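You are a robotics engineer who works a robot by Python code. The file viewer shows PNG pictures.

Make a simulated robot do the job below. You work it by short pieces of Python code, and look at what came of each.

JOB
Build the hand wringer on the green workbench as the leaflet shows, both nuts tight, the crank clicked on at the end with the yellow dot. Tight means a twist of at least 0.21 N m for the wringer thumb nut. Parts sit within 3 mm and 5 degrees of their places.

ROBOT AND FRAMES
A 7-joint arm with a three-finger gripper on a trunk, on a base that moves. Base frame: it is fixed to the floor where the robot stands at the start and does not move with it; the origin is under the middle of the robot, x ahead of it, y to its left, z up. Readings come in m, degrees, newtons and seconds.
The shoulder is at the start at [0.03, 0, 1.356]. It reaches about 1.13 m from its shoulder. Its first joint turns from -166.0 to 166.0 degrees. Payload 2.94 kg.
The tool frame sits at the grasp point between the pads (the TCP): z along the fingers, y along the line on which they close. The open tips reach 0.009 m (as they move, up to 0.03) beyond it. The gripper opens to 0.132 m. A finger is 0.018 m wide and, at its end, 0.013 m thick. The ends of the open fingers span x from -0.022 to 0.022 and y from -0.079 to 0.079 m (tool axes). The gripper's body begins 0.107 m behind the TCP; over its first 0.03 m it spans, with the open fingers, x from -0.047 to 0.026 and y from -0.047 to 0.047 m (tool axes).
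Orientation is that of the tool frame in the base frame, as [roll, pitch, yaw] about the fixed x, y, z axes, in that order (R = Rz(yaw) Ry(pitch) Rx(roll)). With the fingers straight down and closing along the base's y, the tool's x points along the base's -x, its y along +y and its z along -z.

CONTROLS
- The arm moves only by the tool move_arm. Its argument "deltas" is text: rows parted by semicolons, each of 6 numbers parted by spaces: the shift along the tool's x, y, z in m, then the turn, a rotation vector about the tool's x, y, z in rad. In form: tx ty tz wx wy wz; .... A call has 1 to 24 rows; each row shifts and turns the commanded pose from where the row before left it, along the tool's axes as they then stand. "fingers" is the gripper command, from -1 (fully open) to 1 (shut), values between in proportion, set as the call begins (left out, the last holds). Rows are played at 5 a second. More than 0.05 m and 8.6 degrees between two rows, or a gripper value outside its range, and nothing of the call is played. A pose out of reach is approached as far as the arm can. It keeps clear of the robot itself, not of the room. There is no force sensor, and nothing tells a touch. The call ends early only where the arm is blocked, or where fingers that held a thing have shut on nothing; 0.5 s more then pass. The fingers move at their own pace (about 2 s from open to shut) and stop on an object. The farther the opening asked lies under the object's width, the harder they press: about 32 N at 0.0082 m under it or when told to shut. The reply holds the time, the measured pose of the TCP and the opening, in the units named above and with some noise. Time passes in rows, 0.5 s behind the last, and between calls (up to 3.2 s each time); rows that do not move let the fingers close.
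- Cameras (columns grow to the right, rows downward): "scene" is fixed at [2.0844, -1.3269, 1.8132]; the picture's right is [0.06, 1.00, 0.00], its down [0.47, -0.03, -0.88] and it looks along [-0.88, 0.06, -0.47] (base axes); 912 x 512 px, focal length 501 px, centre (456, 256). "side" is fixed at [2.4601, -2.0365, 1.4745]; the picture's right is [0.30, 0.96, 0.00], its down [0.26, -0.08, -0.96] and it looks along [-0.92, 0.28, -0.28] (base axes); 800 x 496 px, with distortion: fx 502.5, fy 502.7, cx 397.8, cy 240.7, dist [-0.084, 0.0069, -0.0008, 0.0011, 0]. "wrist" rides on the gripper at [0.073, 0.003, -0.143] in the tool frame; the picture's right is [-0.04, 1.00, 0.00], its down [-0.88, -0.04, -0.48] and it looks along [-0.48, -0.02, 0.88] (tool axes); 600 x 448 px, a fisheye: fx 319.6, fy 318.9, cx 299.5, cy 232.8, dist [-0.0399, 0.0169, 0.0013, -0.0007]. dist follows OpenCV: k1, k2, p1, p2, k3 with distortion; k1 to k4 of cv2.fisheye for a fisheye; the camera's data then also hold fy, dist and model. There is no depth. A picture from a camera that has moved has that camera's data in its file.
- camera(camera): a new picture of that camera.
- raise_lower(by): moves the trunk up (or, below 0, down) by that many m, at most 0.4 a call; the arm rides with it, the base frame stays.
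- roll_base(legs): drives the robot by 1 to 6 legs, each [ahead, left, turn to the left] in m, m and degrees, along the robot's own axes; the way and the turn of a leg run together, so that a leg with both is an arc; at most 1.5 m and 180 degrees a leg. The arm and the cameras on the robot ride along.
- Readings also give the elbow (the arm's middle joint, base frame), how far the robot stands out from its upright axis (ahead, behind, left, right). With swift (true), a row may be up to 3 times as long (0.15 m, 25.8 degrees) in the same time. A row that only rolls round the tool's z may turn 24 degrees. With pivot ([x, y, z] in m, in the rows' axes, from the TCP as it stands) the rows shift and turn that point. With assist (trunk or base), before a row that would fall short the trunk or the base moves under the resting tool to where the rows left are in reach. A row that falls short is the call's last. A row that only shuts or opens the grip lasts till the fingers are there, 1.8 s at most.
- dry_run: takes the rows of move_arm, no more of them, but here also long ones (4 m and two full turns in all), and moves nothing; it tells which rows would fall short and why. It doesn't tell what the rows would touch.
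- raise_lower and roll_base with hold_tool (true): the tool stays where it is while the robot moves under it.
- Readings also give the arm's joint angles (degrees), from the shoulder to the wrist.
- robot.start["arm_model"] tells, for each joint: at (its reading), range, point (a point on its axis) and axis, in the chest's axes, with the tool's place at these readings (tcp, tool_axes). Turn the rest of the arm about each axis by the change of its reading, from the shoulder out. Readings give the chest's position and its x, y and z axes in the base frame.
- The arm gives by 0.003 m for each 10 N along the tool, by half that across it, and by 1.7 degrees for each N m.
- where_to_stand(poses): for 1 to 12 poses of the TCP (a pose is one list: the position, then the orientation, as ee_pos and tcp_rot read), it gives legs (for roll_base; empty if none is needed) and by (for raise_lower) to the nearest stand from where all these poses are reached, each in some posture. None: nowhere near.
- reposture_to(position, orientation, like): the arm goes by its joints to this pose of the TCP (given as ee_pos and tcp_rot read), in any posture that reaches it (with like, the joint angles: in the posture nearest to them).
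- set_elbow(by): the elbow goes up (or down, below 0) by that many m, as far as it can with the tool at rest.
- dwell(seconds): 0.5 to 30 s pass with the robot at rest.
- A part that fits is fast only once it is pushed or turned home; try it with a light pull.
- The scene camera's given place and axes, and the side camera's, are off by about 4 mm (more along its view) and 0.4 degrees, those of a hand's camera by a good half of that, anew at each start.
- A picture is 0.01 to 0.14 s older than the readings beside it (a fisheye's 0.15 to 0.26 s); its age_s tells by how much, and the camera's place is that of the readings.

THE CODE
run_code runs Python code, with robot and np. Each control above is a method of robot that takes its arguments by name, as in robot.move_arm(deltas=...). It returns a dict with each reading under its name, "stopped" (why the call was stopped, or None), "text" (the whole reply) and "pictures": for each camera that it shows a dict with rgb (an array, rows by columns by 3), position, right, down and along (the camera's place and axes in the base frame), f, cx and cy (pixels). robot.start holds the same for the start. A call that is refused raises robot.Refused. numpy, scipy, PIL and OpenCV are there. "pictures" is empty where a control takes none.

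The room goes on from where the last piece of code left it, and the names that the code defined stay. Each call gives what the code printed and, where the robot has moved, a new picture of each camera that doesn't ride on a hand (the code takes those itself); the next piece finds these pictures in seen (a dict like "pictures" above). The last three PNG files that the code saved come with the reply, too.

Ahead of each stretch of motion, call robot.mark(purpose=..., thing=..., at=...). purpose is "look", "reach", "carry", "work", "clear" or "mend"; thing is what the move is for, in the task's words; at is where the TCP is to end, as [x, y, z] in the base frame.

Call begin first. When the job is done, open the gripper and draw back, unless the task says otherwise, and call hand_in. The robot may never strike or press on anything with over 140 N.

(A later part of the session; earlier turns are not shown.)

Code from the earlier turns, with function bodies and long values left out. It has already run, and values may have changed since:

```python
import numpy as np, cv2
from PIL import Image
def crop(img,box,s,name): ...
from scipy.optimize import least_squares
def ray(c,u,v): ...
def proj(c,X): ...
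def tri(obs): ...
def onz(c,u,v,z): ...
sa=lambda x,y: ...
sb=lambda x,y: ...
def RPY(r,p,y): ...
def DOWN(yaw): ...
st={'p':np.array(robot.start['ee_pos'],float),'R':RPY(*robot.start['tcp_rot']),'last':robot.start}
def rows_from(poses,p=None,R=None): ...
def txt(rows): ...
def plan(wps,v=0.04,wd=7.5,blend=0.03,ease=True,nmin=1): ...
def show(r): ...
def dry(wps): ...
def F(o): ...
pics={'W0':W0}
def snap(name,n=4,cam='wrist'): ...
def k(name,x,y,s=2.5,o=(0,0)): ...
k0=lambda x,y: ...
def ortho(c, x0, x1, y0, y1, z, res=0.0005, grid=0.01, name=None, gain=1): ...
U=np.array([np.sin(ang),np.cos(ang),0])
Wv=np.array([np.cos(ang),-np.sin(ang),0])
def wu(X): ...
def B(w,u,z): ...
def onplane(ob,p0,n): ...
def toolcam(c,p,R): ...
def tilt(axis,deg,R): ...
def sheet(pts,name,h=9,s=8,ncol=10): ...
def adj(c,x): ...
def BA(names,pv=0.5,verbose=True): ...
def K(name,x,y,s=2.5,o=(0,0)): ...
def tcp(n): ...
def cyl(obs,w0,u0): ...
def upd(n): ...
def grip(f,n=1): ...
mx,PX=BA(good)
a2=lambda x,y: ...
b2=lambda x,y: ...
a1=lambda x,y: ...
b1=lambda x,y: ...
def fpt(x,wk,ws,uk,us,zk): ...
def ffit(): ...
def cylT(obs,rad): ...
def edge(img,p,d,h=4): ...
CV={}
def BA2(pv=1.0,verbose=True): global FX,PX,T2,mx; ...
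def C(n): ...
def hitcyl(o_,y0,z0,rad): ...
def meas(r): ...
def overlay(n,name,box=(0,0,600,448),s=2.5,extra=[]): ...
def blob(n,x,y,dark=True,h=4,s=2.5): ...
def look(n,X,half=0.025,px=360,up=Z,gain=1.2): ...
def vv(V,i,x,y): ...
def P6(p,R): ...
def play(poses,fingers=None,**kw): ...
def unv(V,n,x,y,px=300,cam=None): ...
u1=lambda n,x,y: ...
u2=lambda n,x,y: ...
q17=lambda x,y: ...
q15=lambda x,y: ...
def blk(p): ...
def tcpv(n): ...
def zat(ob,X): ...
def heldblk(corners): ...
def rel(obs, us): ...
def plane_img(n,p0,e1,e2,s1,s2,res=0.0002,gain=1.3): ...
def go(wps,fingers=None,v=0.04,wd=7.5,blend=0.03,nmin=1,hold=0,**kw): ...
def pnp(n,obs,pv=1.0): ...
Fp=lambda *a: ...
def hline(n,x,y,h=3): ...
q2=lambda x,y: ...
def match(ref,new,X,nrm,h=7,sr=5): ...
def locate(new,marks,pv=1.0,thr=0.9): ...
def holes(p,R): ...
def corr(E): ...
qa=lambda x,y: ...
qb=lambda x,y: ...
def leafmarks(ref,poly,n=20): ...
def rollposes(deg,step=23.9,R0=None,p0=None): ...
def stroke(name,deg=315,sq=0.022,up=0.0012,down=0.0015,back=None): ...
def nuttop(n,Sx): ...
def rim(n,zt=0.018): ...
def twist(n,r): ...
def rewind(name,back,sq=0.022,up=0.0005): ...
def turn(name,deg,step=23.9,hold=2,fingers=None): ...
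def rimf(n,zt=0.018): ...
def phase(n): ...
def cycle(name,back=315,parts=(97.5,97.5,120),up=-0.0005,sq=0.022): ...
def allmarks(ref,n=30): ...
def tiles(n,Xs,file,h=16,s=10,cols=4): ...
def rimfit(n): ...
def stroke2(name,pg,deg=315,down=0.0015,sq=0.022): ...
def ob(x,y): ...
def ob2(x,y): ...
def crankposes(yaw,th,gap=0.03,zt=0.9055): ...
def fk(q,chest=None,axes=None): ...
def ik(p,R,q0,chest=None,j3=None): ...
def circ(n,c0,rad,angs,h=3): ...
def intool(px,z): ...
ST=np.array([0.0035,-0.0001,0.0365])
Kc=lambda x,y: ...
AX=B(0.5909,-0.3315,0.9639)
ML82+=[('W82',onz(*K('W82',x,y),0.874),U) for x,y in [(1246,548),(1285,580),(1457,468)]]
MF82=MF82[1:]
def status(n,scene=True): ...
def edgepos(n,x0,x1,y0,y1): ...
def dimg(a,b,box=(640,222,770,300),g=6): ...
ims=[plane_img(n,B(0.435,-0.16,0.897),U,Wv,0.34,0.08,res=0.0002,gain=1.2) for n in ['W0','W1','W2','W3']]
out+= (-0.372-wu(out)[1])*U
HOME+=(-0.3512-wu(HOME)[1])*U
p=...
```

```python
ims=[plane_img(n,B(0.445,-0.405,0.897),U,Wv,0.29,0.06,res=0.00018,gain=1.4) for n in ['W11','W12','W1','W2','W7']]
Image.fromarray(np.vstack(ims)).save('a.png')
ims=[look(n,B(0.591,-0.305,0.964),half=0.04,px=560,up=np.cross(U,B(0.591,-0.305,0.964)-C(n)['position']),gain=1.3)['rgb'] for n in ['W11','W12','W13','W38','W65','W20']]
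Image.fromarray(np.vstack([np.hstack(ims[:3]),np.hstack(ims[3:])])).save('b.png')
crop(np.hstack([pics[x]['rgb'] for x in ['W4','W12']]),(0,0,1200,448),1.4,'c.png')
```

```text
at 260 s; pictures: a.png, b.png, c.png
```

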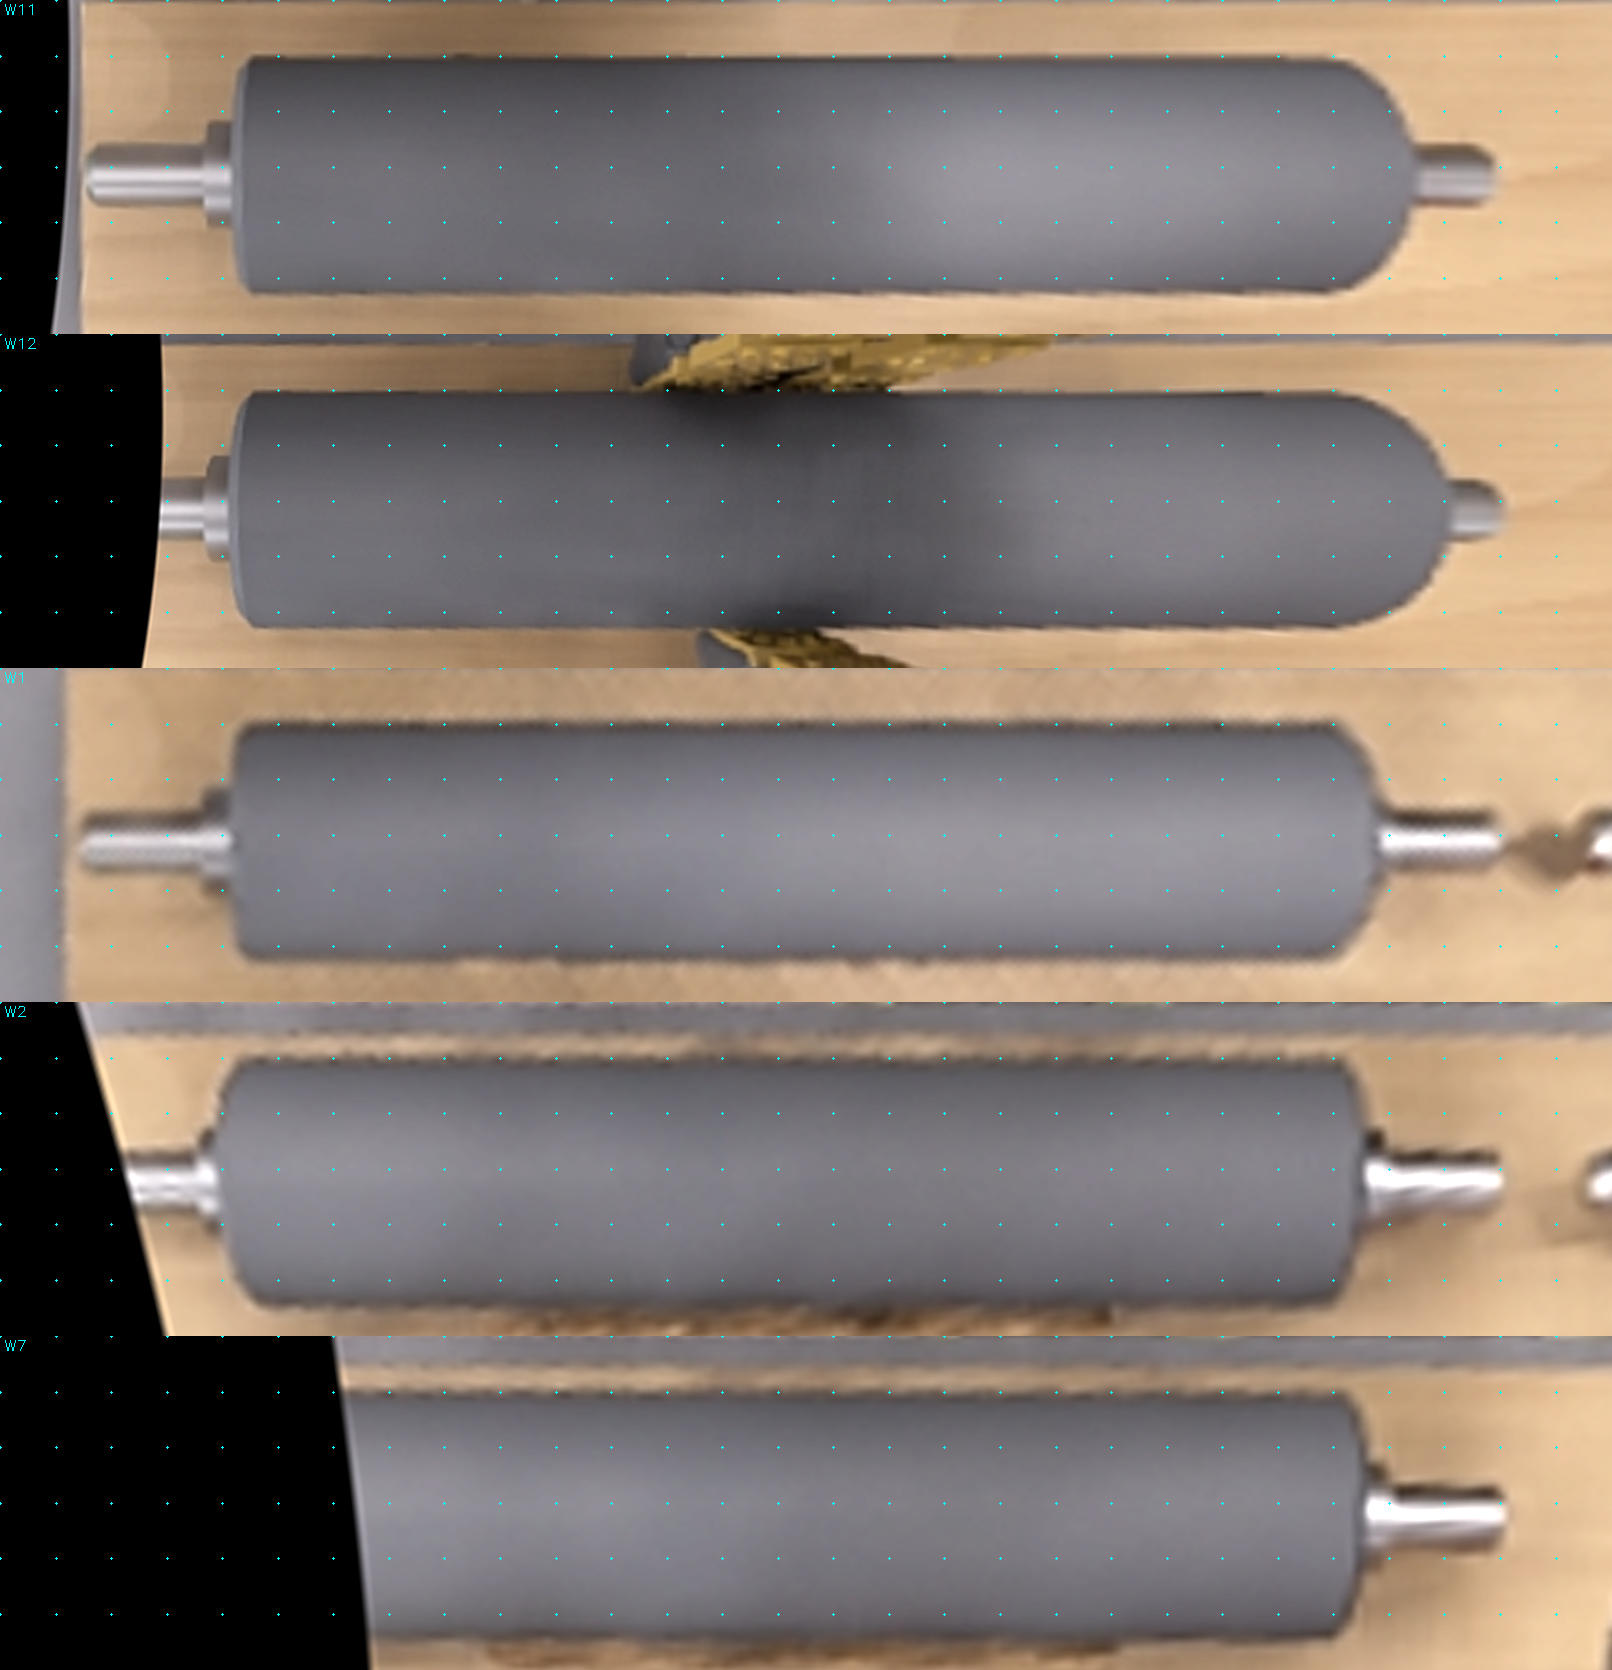

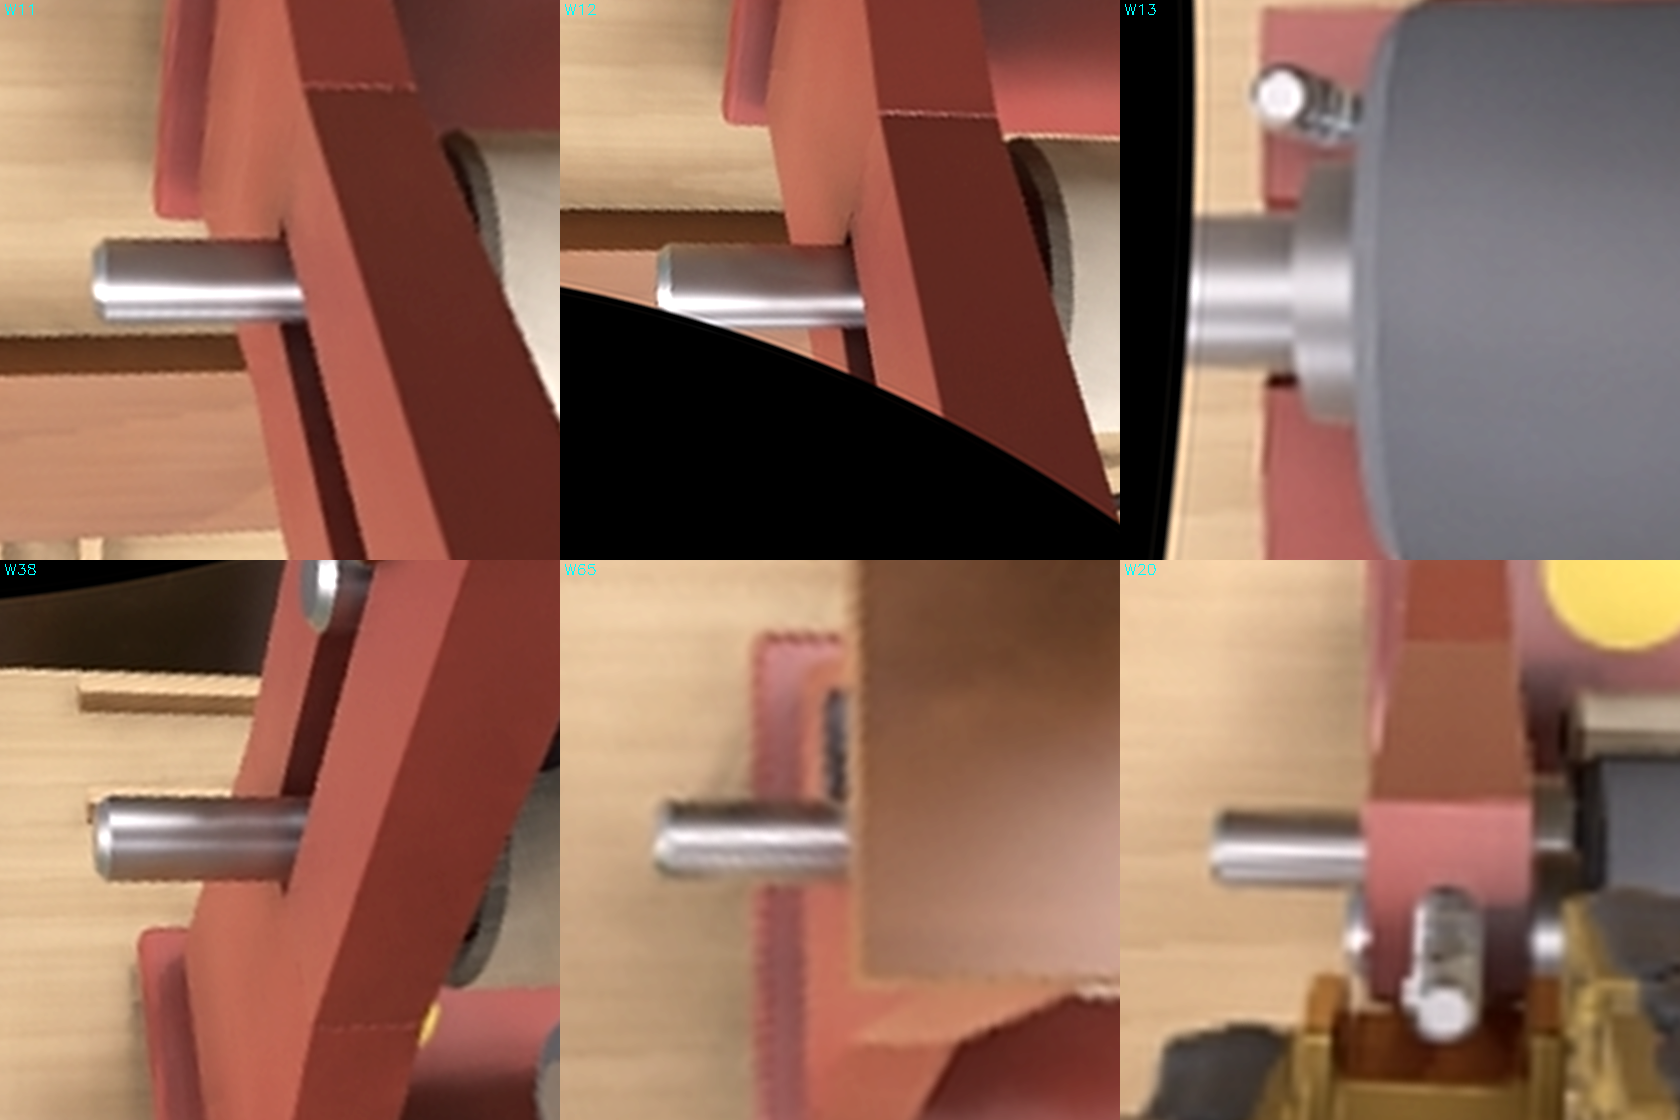

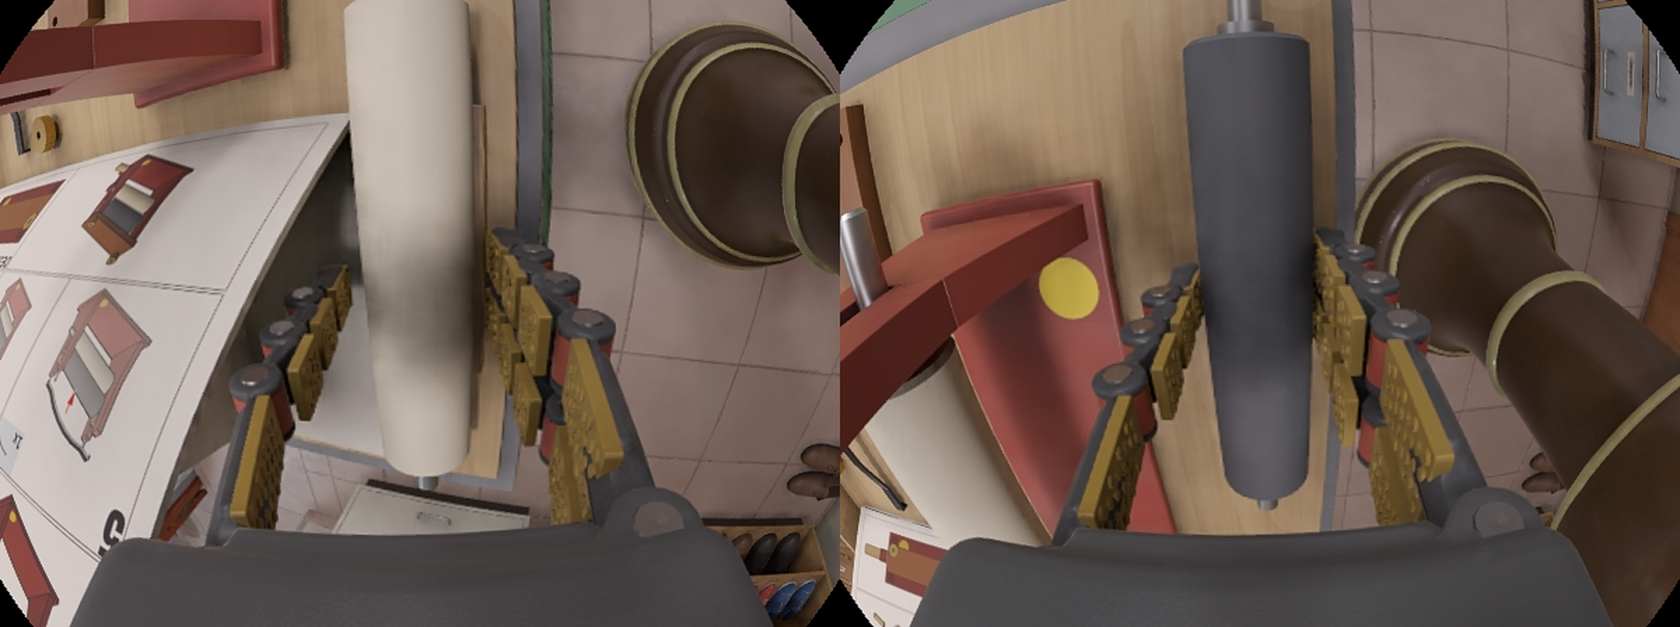

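```python
r=play([(HOME+x*U,st['R']) for x in (0.0125,0.014,0.014,0.014)]); pA,_=status('W93',scene=False)
crop(np.hstack([pics[x]['rgb'][150:380,250:390] for x in ['W92','W93']]),(0,0,280,230),5,'c.png')
N0=HOME+(wu(pA)[1]+0.0005-wu(HOME)[1])*U
r=play([(N0+x*U,st['R']) for x in (0.009,0.004,0.0,-0.0013,-0.0024,-0.0024,-0.0024,-0.0024)]); pB,_=status('W94'); print('moved back by',wu(pB-pA))
```

```text
t 260.6 wuz [ 0.5901 -0.3478  0.9603] err [  0.4 -10.6   0.7] deg [-0.23 -0.01 -0.07] open 0.0253 J [45.7, 64.3, 41.5, 59.0, 54.7, 98.2, 28.5]
16 of 21
W93 pnp [-0.9  1.2 -2.5 -0.5  2.  -3. ] [-0.7 -0.4  0.2 -0.  -0.2 -0.1 -0.2  0.6  0.4  0.7  0.   0.2  0.  -0.1
  0.1  0.1 -0.1  0.1  0.1 -0.   0.1 -0.1  0.1  0.2  0.  -0.   0.  -0.2
  0.2 -0.2 -0.2 -0.3]
W93 tcp [ 0.5903 -0.3509  0.961 ] cmd [ 0.5897 -0.3372  0.9596] read [ 0.5908 -0.3482  0.9607] socket-axle [0.0006 0.0171 0.0003]
t 262.3 wuz [ 0.5901 -0.3545  0.9594] err [ 0.4 -1.7 -0.2] deg [ 0.17  0.19 -0.22] open 0.0253 J [46.6, 65.5, 40.7, 57.9, 53.9, 99.5, 29.1]
16 of 21
W94 pnp [-1.9  0.3 -2.4 -2.2  1.2 -3.4] [ 0.2 -0.1 -0.1 -0.2 -0.3  0.3  0.4  0.5 -0.4 -0.  -0.1  0.1 -0.  -0.1
 -0.   0.  -0.1  0.1  0.   0.   0.1  0.   0.1  0.1 -0.  -0.1  0.  -0.1
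  0.3 -0.1  0.  -0.2]
W94 tcp [ 0.5901 -0.3575  0.9605] cmd [ 0.5897 -0.3528  0.9596] read [ 0.5915 -0.3551  0.9595] socket-axle [ 0.0003  0.0105 -0.    ]
moved back by [-0.0002 -0.0066 -0.0005]
at 262 s; pictures: scene, side, c.png, a.png, b.png
```

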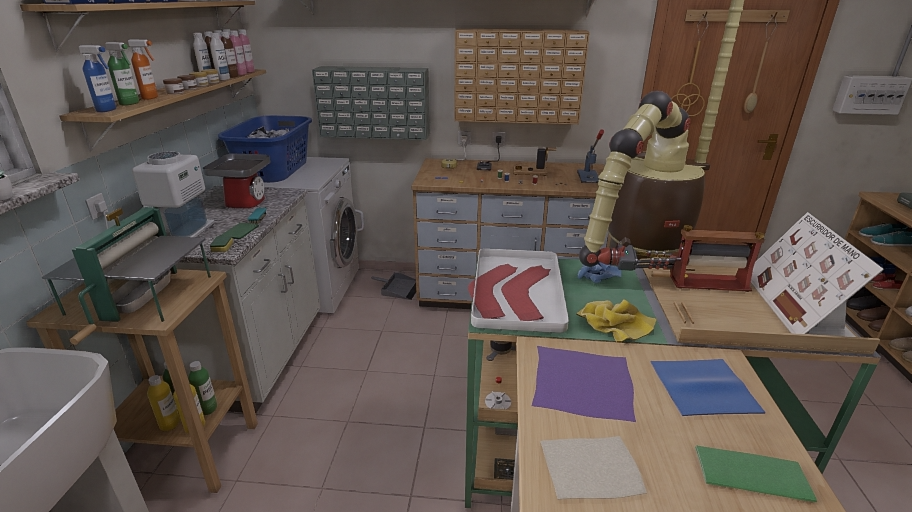

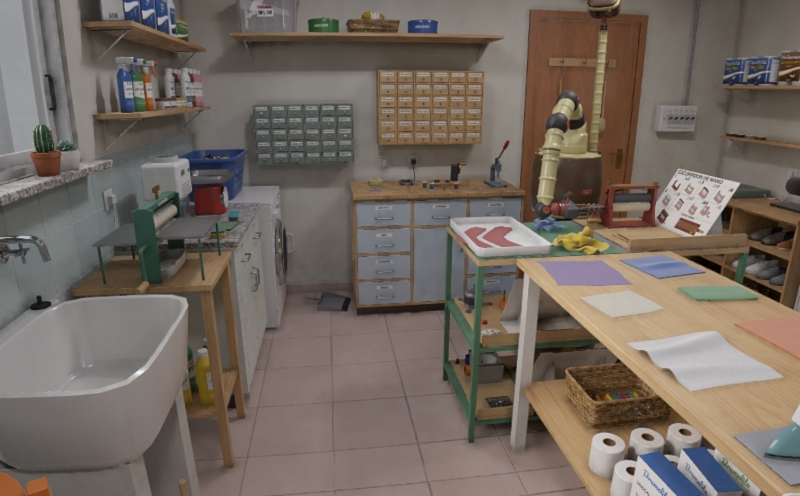

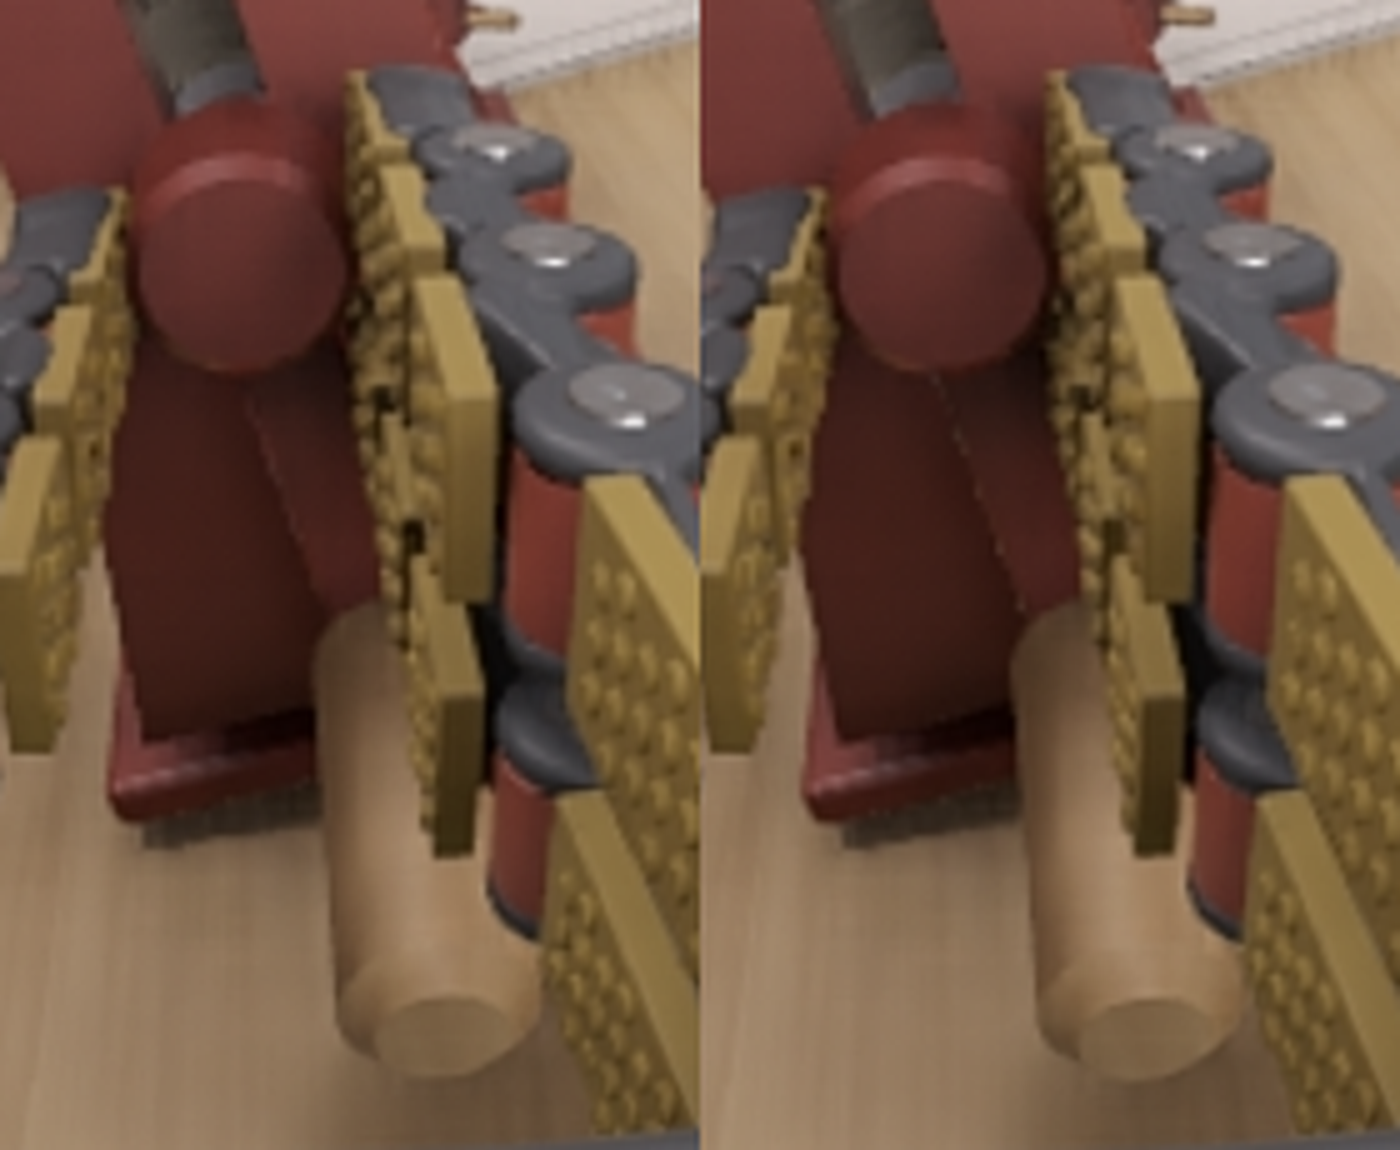

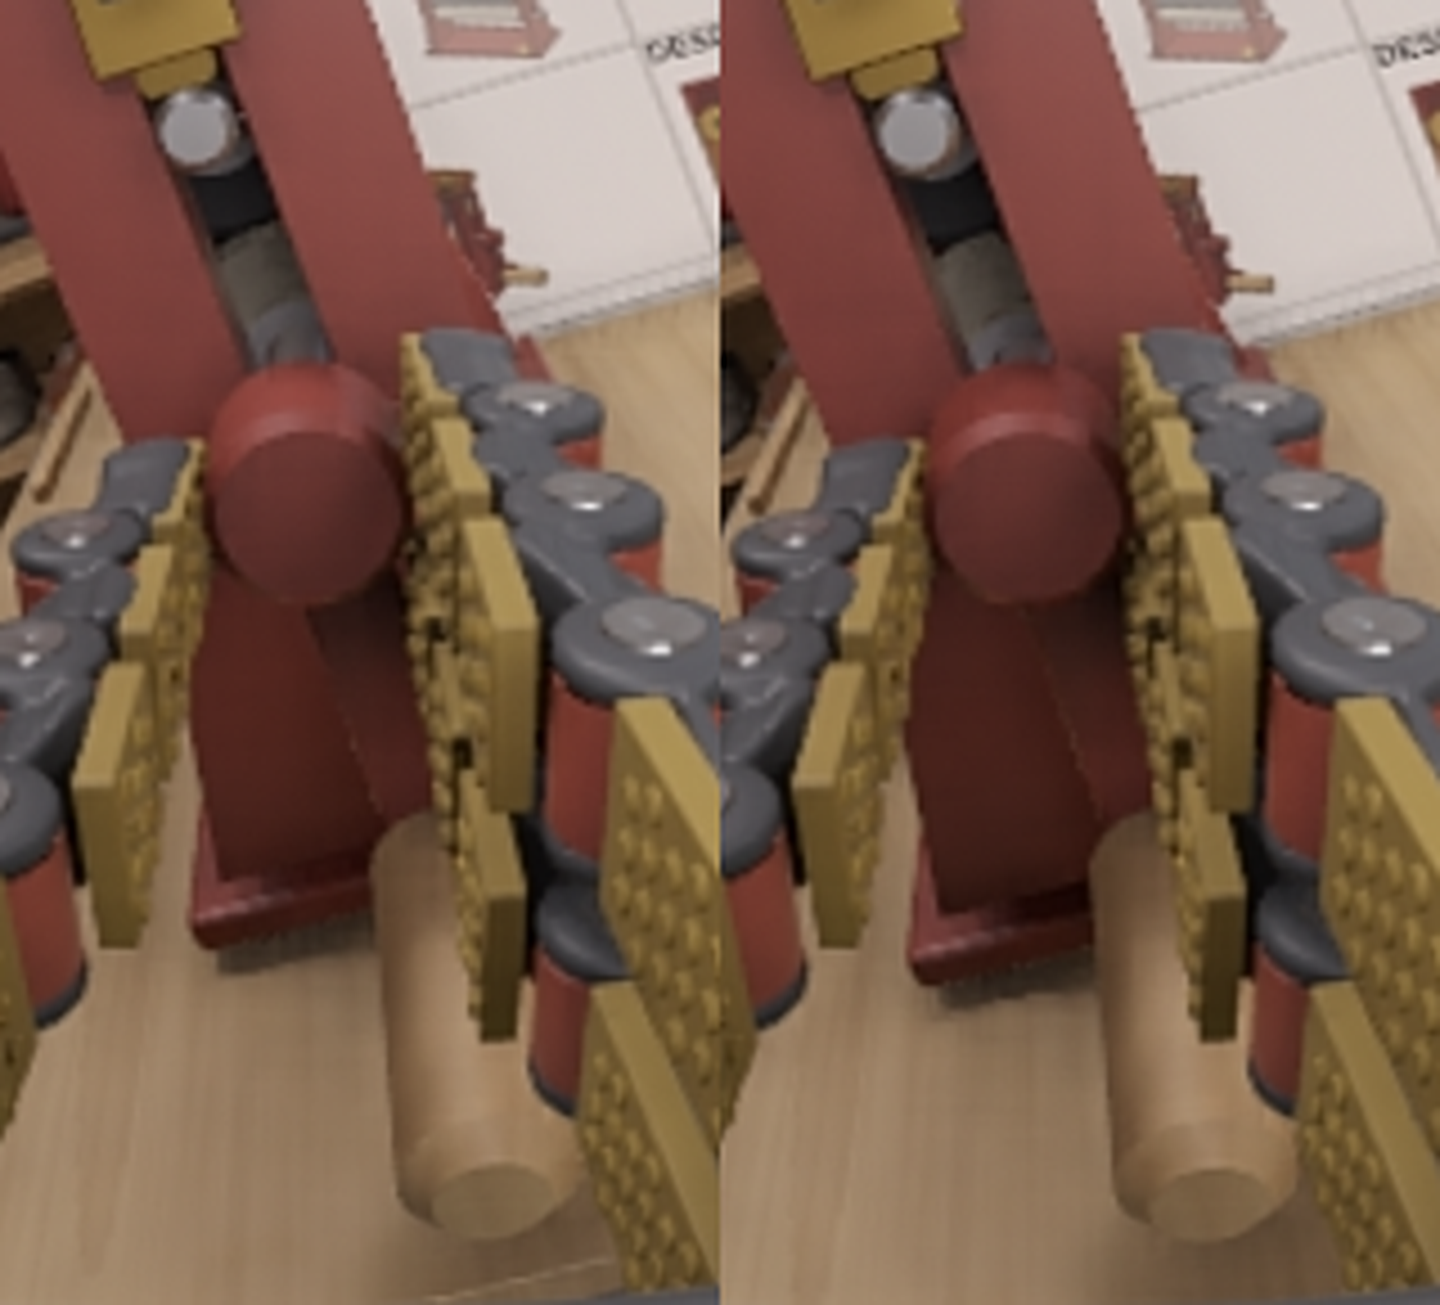

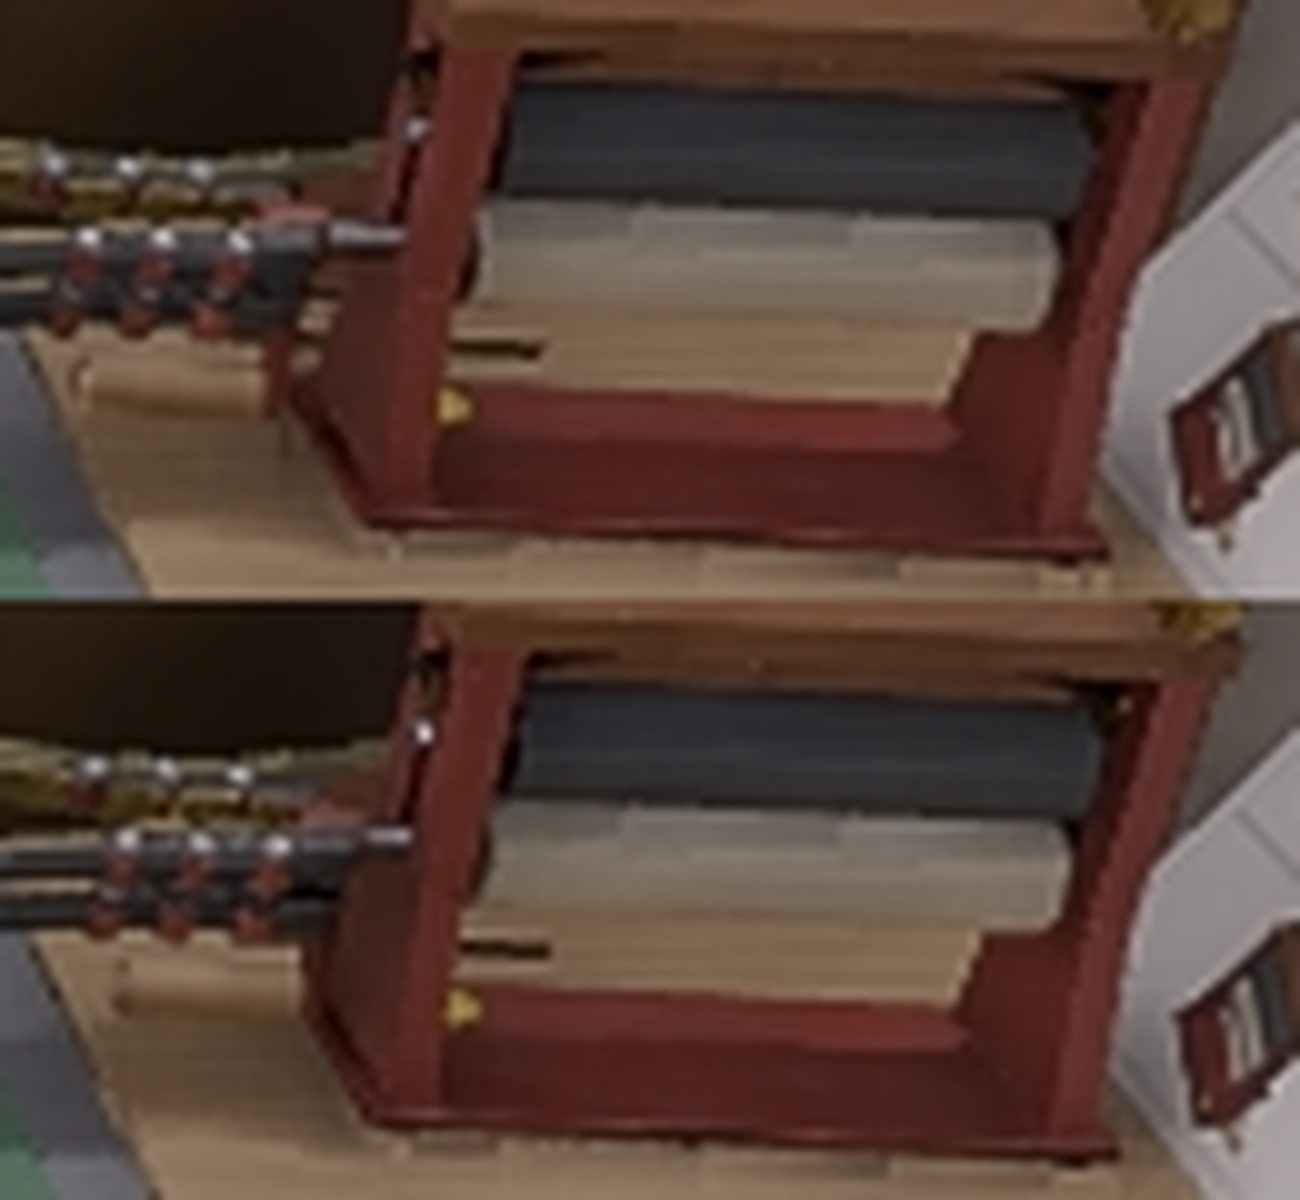

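```python
def joint(n,D0=(0,0.003)):
    keep=CV[n]; OF=[];OL=[]
    for M,O in ((MF82,OF),(ML82,OL)):
        for ref,X,nrm in M:
            m=match(ref,n,X,nrm)
            if m is not None and m[1]>0.9: O.append((X,m[0]))
    c0=adj(pics[n],mx); XF=np.array([o[0] for o in OF]); XL_=np.array([o[0] for o in OL]); uv=np.array([o[1] for o in OF+OL])
    s=least_squares(lambda x:np.r_[(proj(adj(c0,x[:6]),np.r_[XF+B(x[6],x[7],0),XL_])-uv).ravel()/.15,x[:6]/(2*np.array([.001]*3+[.003]*3))],np.r_[np.zeros(6),D0],x_scale=.001,loss='soft_l1')
    CV[n]=adj(c0,s.x[:6]); p,R=tcpv(n); CV[n]=keep
    print(n,len(OF),len(OL),'frame shift',(s.x[6:]*1000).round(2),'tcp room',wu(p),'depth',wu(p+R.apply(ST)-AX-B(*s.x[6:],0)),'lag',round((wu(p)[1]-wu(pics[n]['tp'])[1])*1000,1)); return s.x[6:]
for n in ['W83','W84','W85','W86','W87','W88','W90','W91','W92','W93','W94']: joint(n)
crop(np.hstack([dimg('SW92','SW94',g=3)]),(0,0,130,78),10,'a.png')
```

```text
W83 7 10 frame shift [0.22 0.09] tcp room [ 0.5914 -0.3689  0.9614] depth [ 0.0013 -0.001   0.0008] lag -0.5
W84 6 10 frame shift [ 0.33 -0.01] tcp room [ 0.5902 -0.3608  0.9607] depth [0.0001 0.0072 0.0002] lag -1.4
W85 6 10 frame shift [0.36 0.07] tcp room [ 0.5904 -0.3521  0.9608] depth [0.0003 0.0158 0.0004] lag -5.3
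W86 6 10 frame shift [0.43 0.06] tcp room [ 0.5904 -0.3515  0.9608] depth [0.0002 0.0165 0.0004] lag -7.3
W87 7 10 frame shift [0.31 0.26] tcp room [ 0.5902 -0.3515  0.9609] depth [0.0002 0.0162 0.0004] lag 1.6
W88 6 10 frame shift [ 0.33 -0.1 ] tcp room [ 0.59   -0.3533  0.9606] depth [-0.0001  0.0148  0.0001] lag 1.1
W90 6 10 frame shift [ 0.04 -0.02] tcp room [ 0.5892 -0.3724  0.9599] depth [-0.0007 -0.0044 -0.0007] lag -0.4
W91 7 10 frame shift [0.29 0.11] tcp room [ 0.5903 -0.3627  0.9608] depth [0.0001 0.0052 0.0003] lag -1.5
W92 7 10 frame shift [0.37 0.14] tcp room [ 0.5903 -0.3514  0.9609] depth [0.0001 0.0164 0.0004] lag -10.7
W93 6 10 frame shift [0.63 0.26] tcp room [ 0.5909 -0.3507  0.9609] depth [0.0005 0.0171 0.0002] lag -13.5
W94 6 10 frame shift [0.62 0.21] tcp room [ 0.5907 -0.3573  0.9604] depth [ 0.0002  0.0104 -0.0001] lag -4.5
at 262 s; pictures: a.png
```

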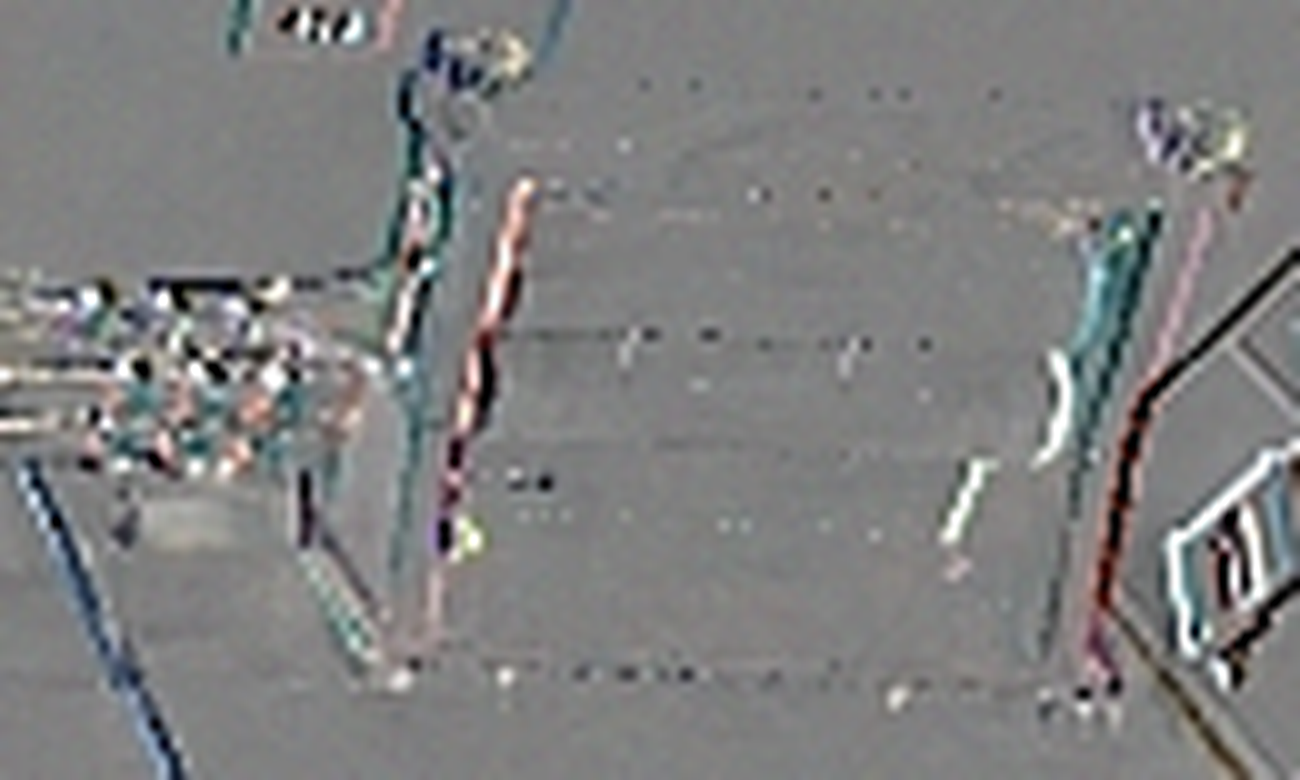

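```python
crop(dimg('SW92','SW94',box=(450,180,912,512),g=3),(0,0,462,332),3,'a.png')
for nm,(x0,y0,x1,y1) in dict(leaflet=(770,230,860,310),tray=(475,255,560,330),yellow=(580,298,655,340),rails=(668,298,700,330),frame=(690,228,760,292),chest=(655,212,690,236)).items():
    A=cv2.cvtColor(pics['SW92']['rgb'],cv2.COLOR_RGB2GRAY).astype(np.float32); Bb=cv2.cvtColor(pics['SW94']['rgb'],cv2.COLOR_RGB2GRAY).astype(np.float32)
    W=np.float32([[1,0,x0],[0,1,y0]]); cc,W=cv2.findTransformECC(A[y0:y1,x0:x1],Bb,W,cv2.MOTION_TRANSLATION); print(nm,(W[:,2]-[x0,y0]).round(2))
print(proj(pics['SW92'],AX+0.001*U)-proj(pics['SW92'],AX)); print(st['last']['text'])
```

```text
leaflet [0.88 0.06]
tray [ 0.01 -0.03]
yellow [-0.02 -0.05]
rails [ 0.69 -0.46]
frame [0.81 0.04]
chest [0.94 0.13]
[0.28428886 0.01300378]
clock: 262.3
ee_pos: [0.5235, -0.447, 0.9594]
tcp_rot: [-89.4, -73.3, -10.3]
opening: 0.0253
joint angles: [46.6, 65.5, 40.7, 57.9, 53.9, 99.5, 29.1]
elbow: [0.3693, -0.5993, 1.3465]
joints allow a turn about the tool's z of: [140.0, -210.0]
trunk travel left (down, up): [-0.42, 0.12]
robot x, y, heading: [0.0615, -0.3033, -0.2]
stands out: [0.498, 0.27, 0.27, 0.462]
chest position: [0.0684, -0.3046, 1.3561]
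chest axes: [[1.0, -0.0043, -0.0044], [0.0043, 1.0, 0.0029], [0.0044, -0.0029, 1.0]]
at 262 s; pictures: a.png
```

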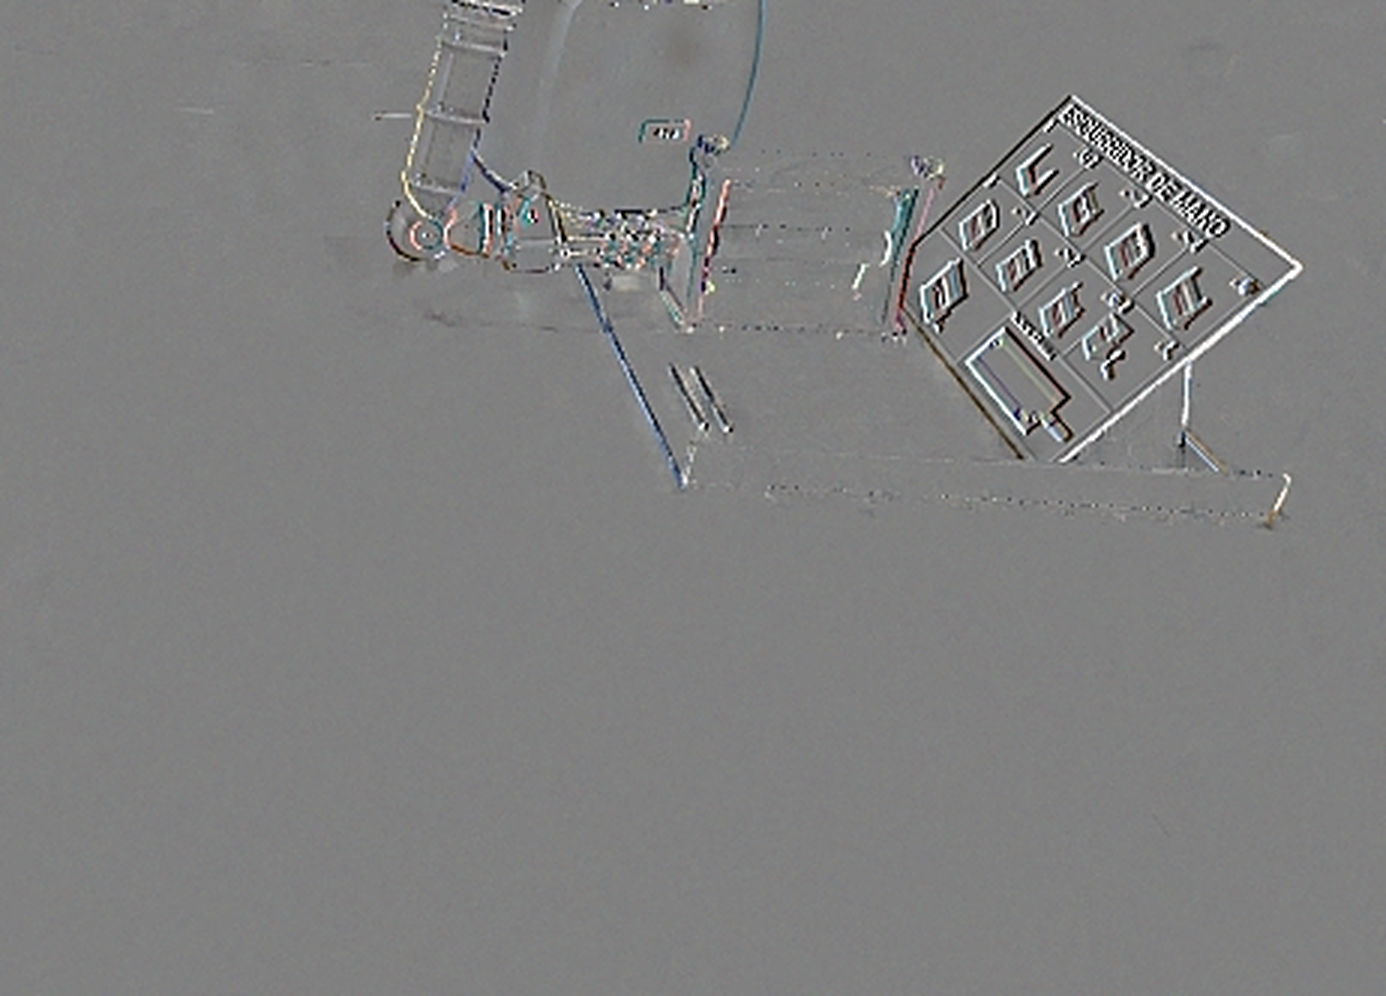

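```python
DL=0.003*U; LOG=[]
import io, contextlib
def probe(n):
    snap(n,n=5); pics[n]['position']=pics[n]['position']-DL
    with contextlib.redirect_stdout(io.StringIO()): p,R=locate(n,MF82+ML82,pv=1.5)
    d=wu(p+R.apply(ST)-AX)*1000; cm=(wu(st['p']-DL)[1]+0.0365+0.3315)*1000; rd=(wu(tcp(n)[0])[1]+0.368)*1000
    LOG.append((n,cm,d[1])); print(n,'cmd depth %.1f  seen %.1f  read %.1f  lag %.1f  lateral'%(cm,d[1],rd,cm-d[1]),d[[0,2]].round(1),'chest y',st['last']['chest position'][1]); return d
LAT=np.array([0.5899,0.9597])
def atdepth(mm): return B(LAT[0],-0.368+mm/1000,LAT[1])+DL
robot.mark(purpose='mend',thing='crank',at=list(atdepth(-3.5)))
r=go([(atdepth(-3.5),None)],v=0.007,hold=2); d=probe('W95')
LAT-=0.7*(d[[0,2]]-[0.2,0.3])/1000
robot.mark(purpose='work',thing='crank',at=list(atdepth(16.6)))
r=play([(atdepth(x),st['R']) for x in (-3,-1,1.5,4.5,8,11,12.5,12.5,12.5)]); d=probe('W96')
```

```text
t 263.6 wuz [ 0.5888 -0.369   0.9597] err [-1.1 -0.5  0. ] deg [ 0.06  0.09 -0.01] open 0.0253 J [47.9, 66.3, 39.8, 56.9, 52.7, 100.4, 29.8]
W95 cmd depth -3.5  seen -4.6  read -3.2  lag 1.1  lateral [-0.9 -0.2] chest y -0.3044
t 265.5 wuz [ 0.5919 -0.3535  0.9595] err [ 1.2 -1.  -0.5] deg [ 0.06  0.19 -0.21] open 0.0253 J [46.5, 65.4, 40.6, 58.2, 53.9, 99.4, 29.1]
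W96 cmd depth 12.5  seen 12.4  read 11.1  lag 0.1  lateral [0.3 0.4] chest y -0.3045
at 266 s; pictures: scene, side
```

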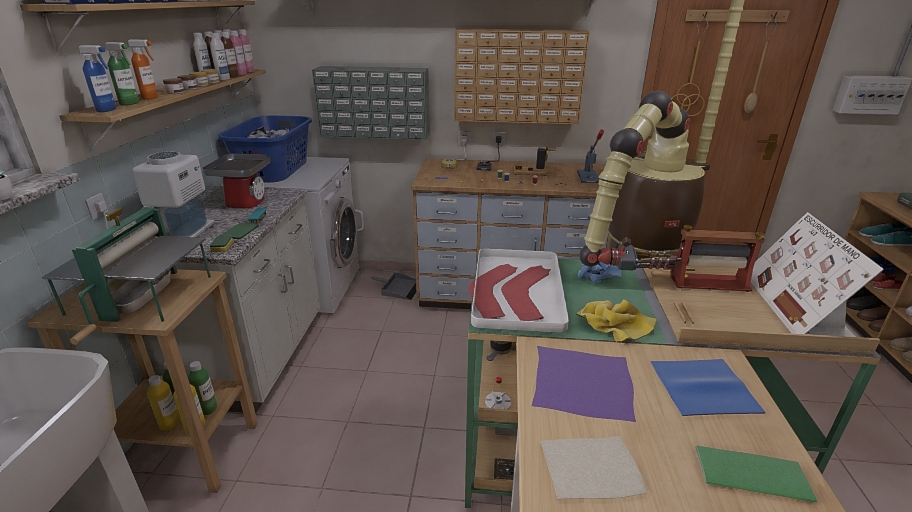

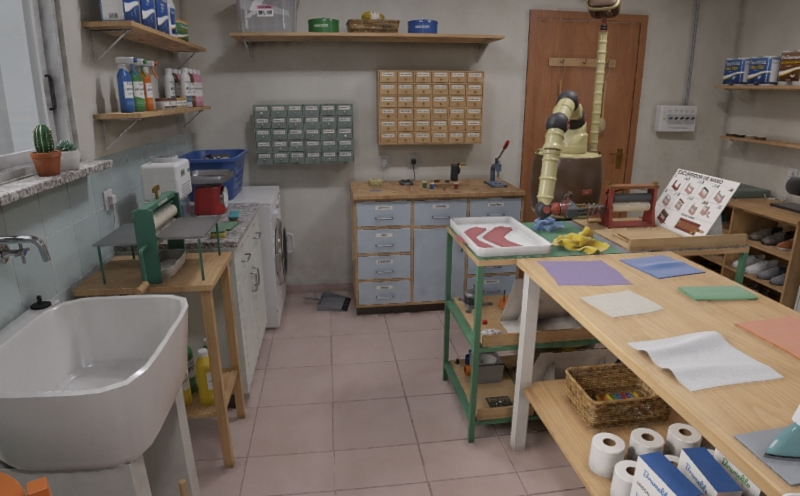

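```python
for i,x in enumerate((14.2,15.7,17.2,18.7,20.2,21.7)):
    with contextlib.redirect_stdout(io.StringIO()): r=play([(atdepth(x),st['R'])]*2)
    d=probe('W97_%d'%i)
    if d[1]>16.3: break
```

```text
W97_0 cmd depth 14.2  seen 12.3  read 14.3  lag 1.9  lateral [0.4 0.4] chest y -0.3042
W97_1 cmd depth 15.7  seen 14.1  read 15.1  lag 1.6  lateral [0.4 0.6] chest y -0.3042
W97_2 cmd depth 17.2  seen 15.4  read 14.0  lag 1.8  lateral [0.3 0.5] chest y -0.3043
W97_3 cmd depth 18.7  seen 15.9  read 14.3  lag 2.8  lateral [0.5 0.1] chest y -0.3046
W97_4 cmd depth 20.2  seen 17.0  read 17.8  lag 3.2  lateral [0.5 0.3] chest y -0.3039
at 268 s; pictures: scene, side
```

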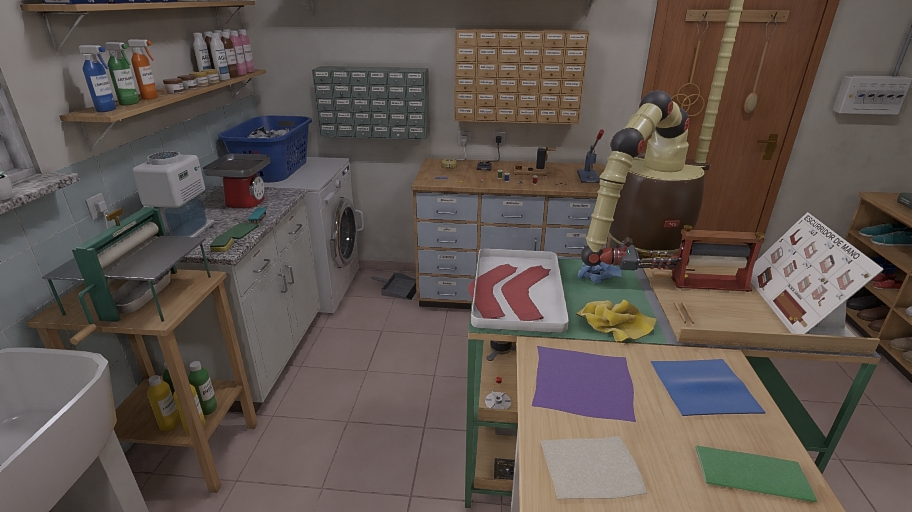

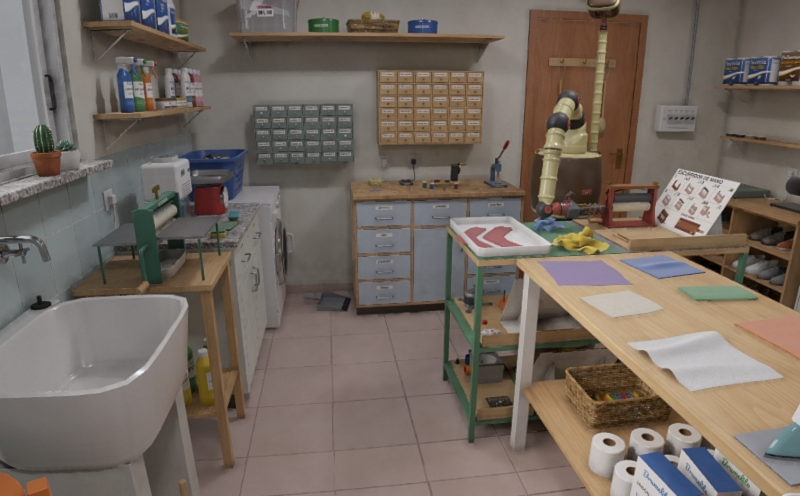

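```python
r=play([(atdepth(x),st['R']) for x in (21.8,23,23,23)]); dA=probe('W98')
h=dA[1]
r=play([(atdepth(x),st['R']) for x in (h+4,h+2,h+0.6,h-0.4,h-1.1,h-1.1,h-1.1)]); dB=probe('W99')
snap('SW99',n=8,cam='scene'); crop(dimg('SW94','SW99',g=3),(0,0,130,78),8,'a.png')
```

```text
t 269.1 wuz [ 0.5914 -0.3475  0.9614] err [ 0.7 -5.5  1.4] deg [-0.23  0.09 -0.27] open 0.0253 J [45.9, 64.7, 41.1, 58.9, 54.5, 98.6, 28.7]
W98 cmd depth 23.0  seen 17.1  read 17.9  lag 5.9  lateral [0.5 0.3] chest y -0.3066
t 270.6 wuz [ 0.5914 -0.3475  0.9614] err [0.7 1.5 1.4] deg [-0.2   0.19 -0.17] open 0.0253 J [46.1, 65.0, 40.8, 58.7, 54.3, 98.9, 28.9]
W99 cmd depth 16.0  seen 17.1  read 17.9  lag -1.1  lateral [0.5 0.3] chest y -0.303
at 271 s; pictures: scene, side, a.png
```

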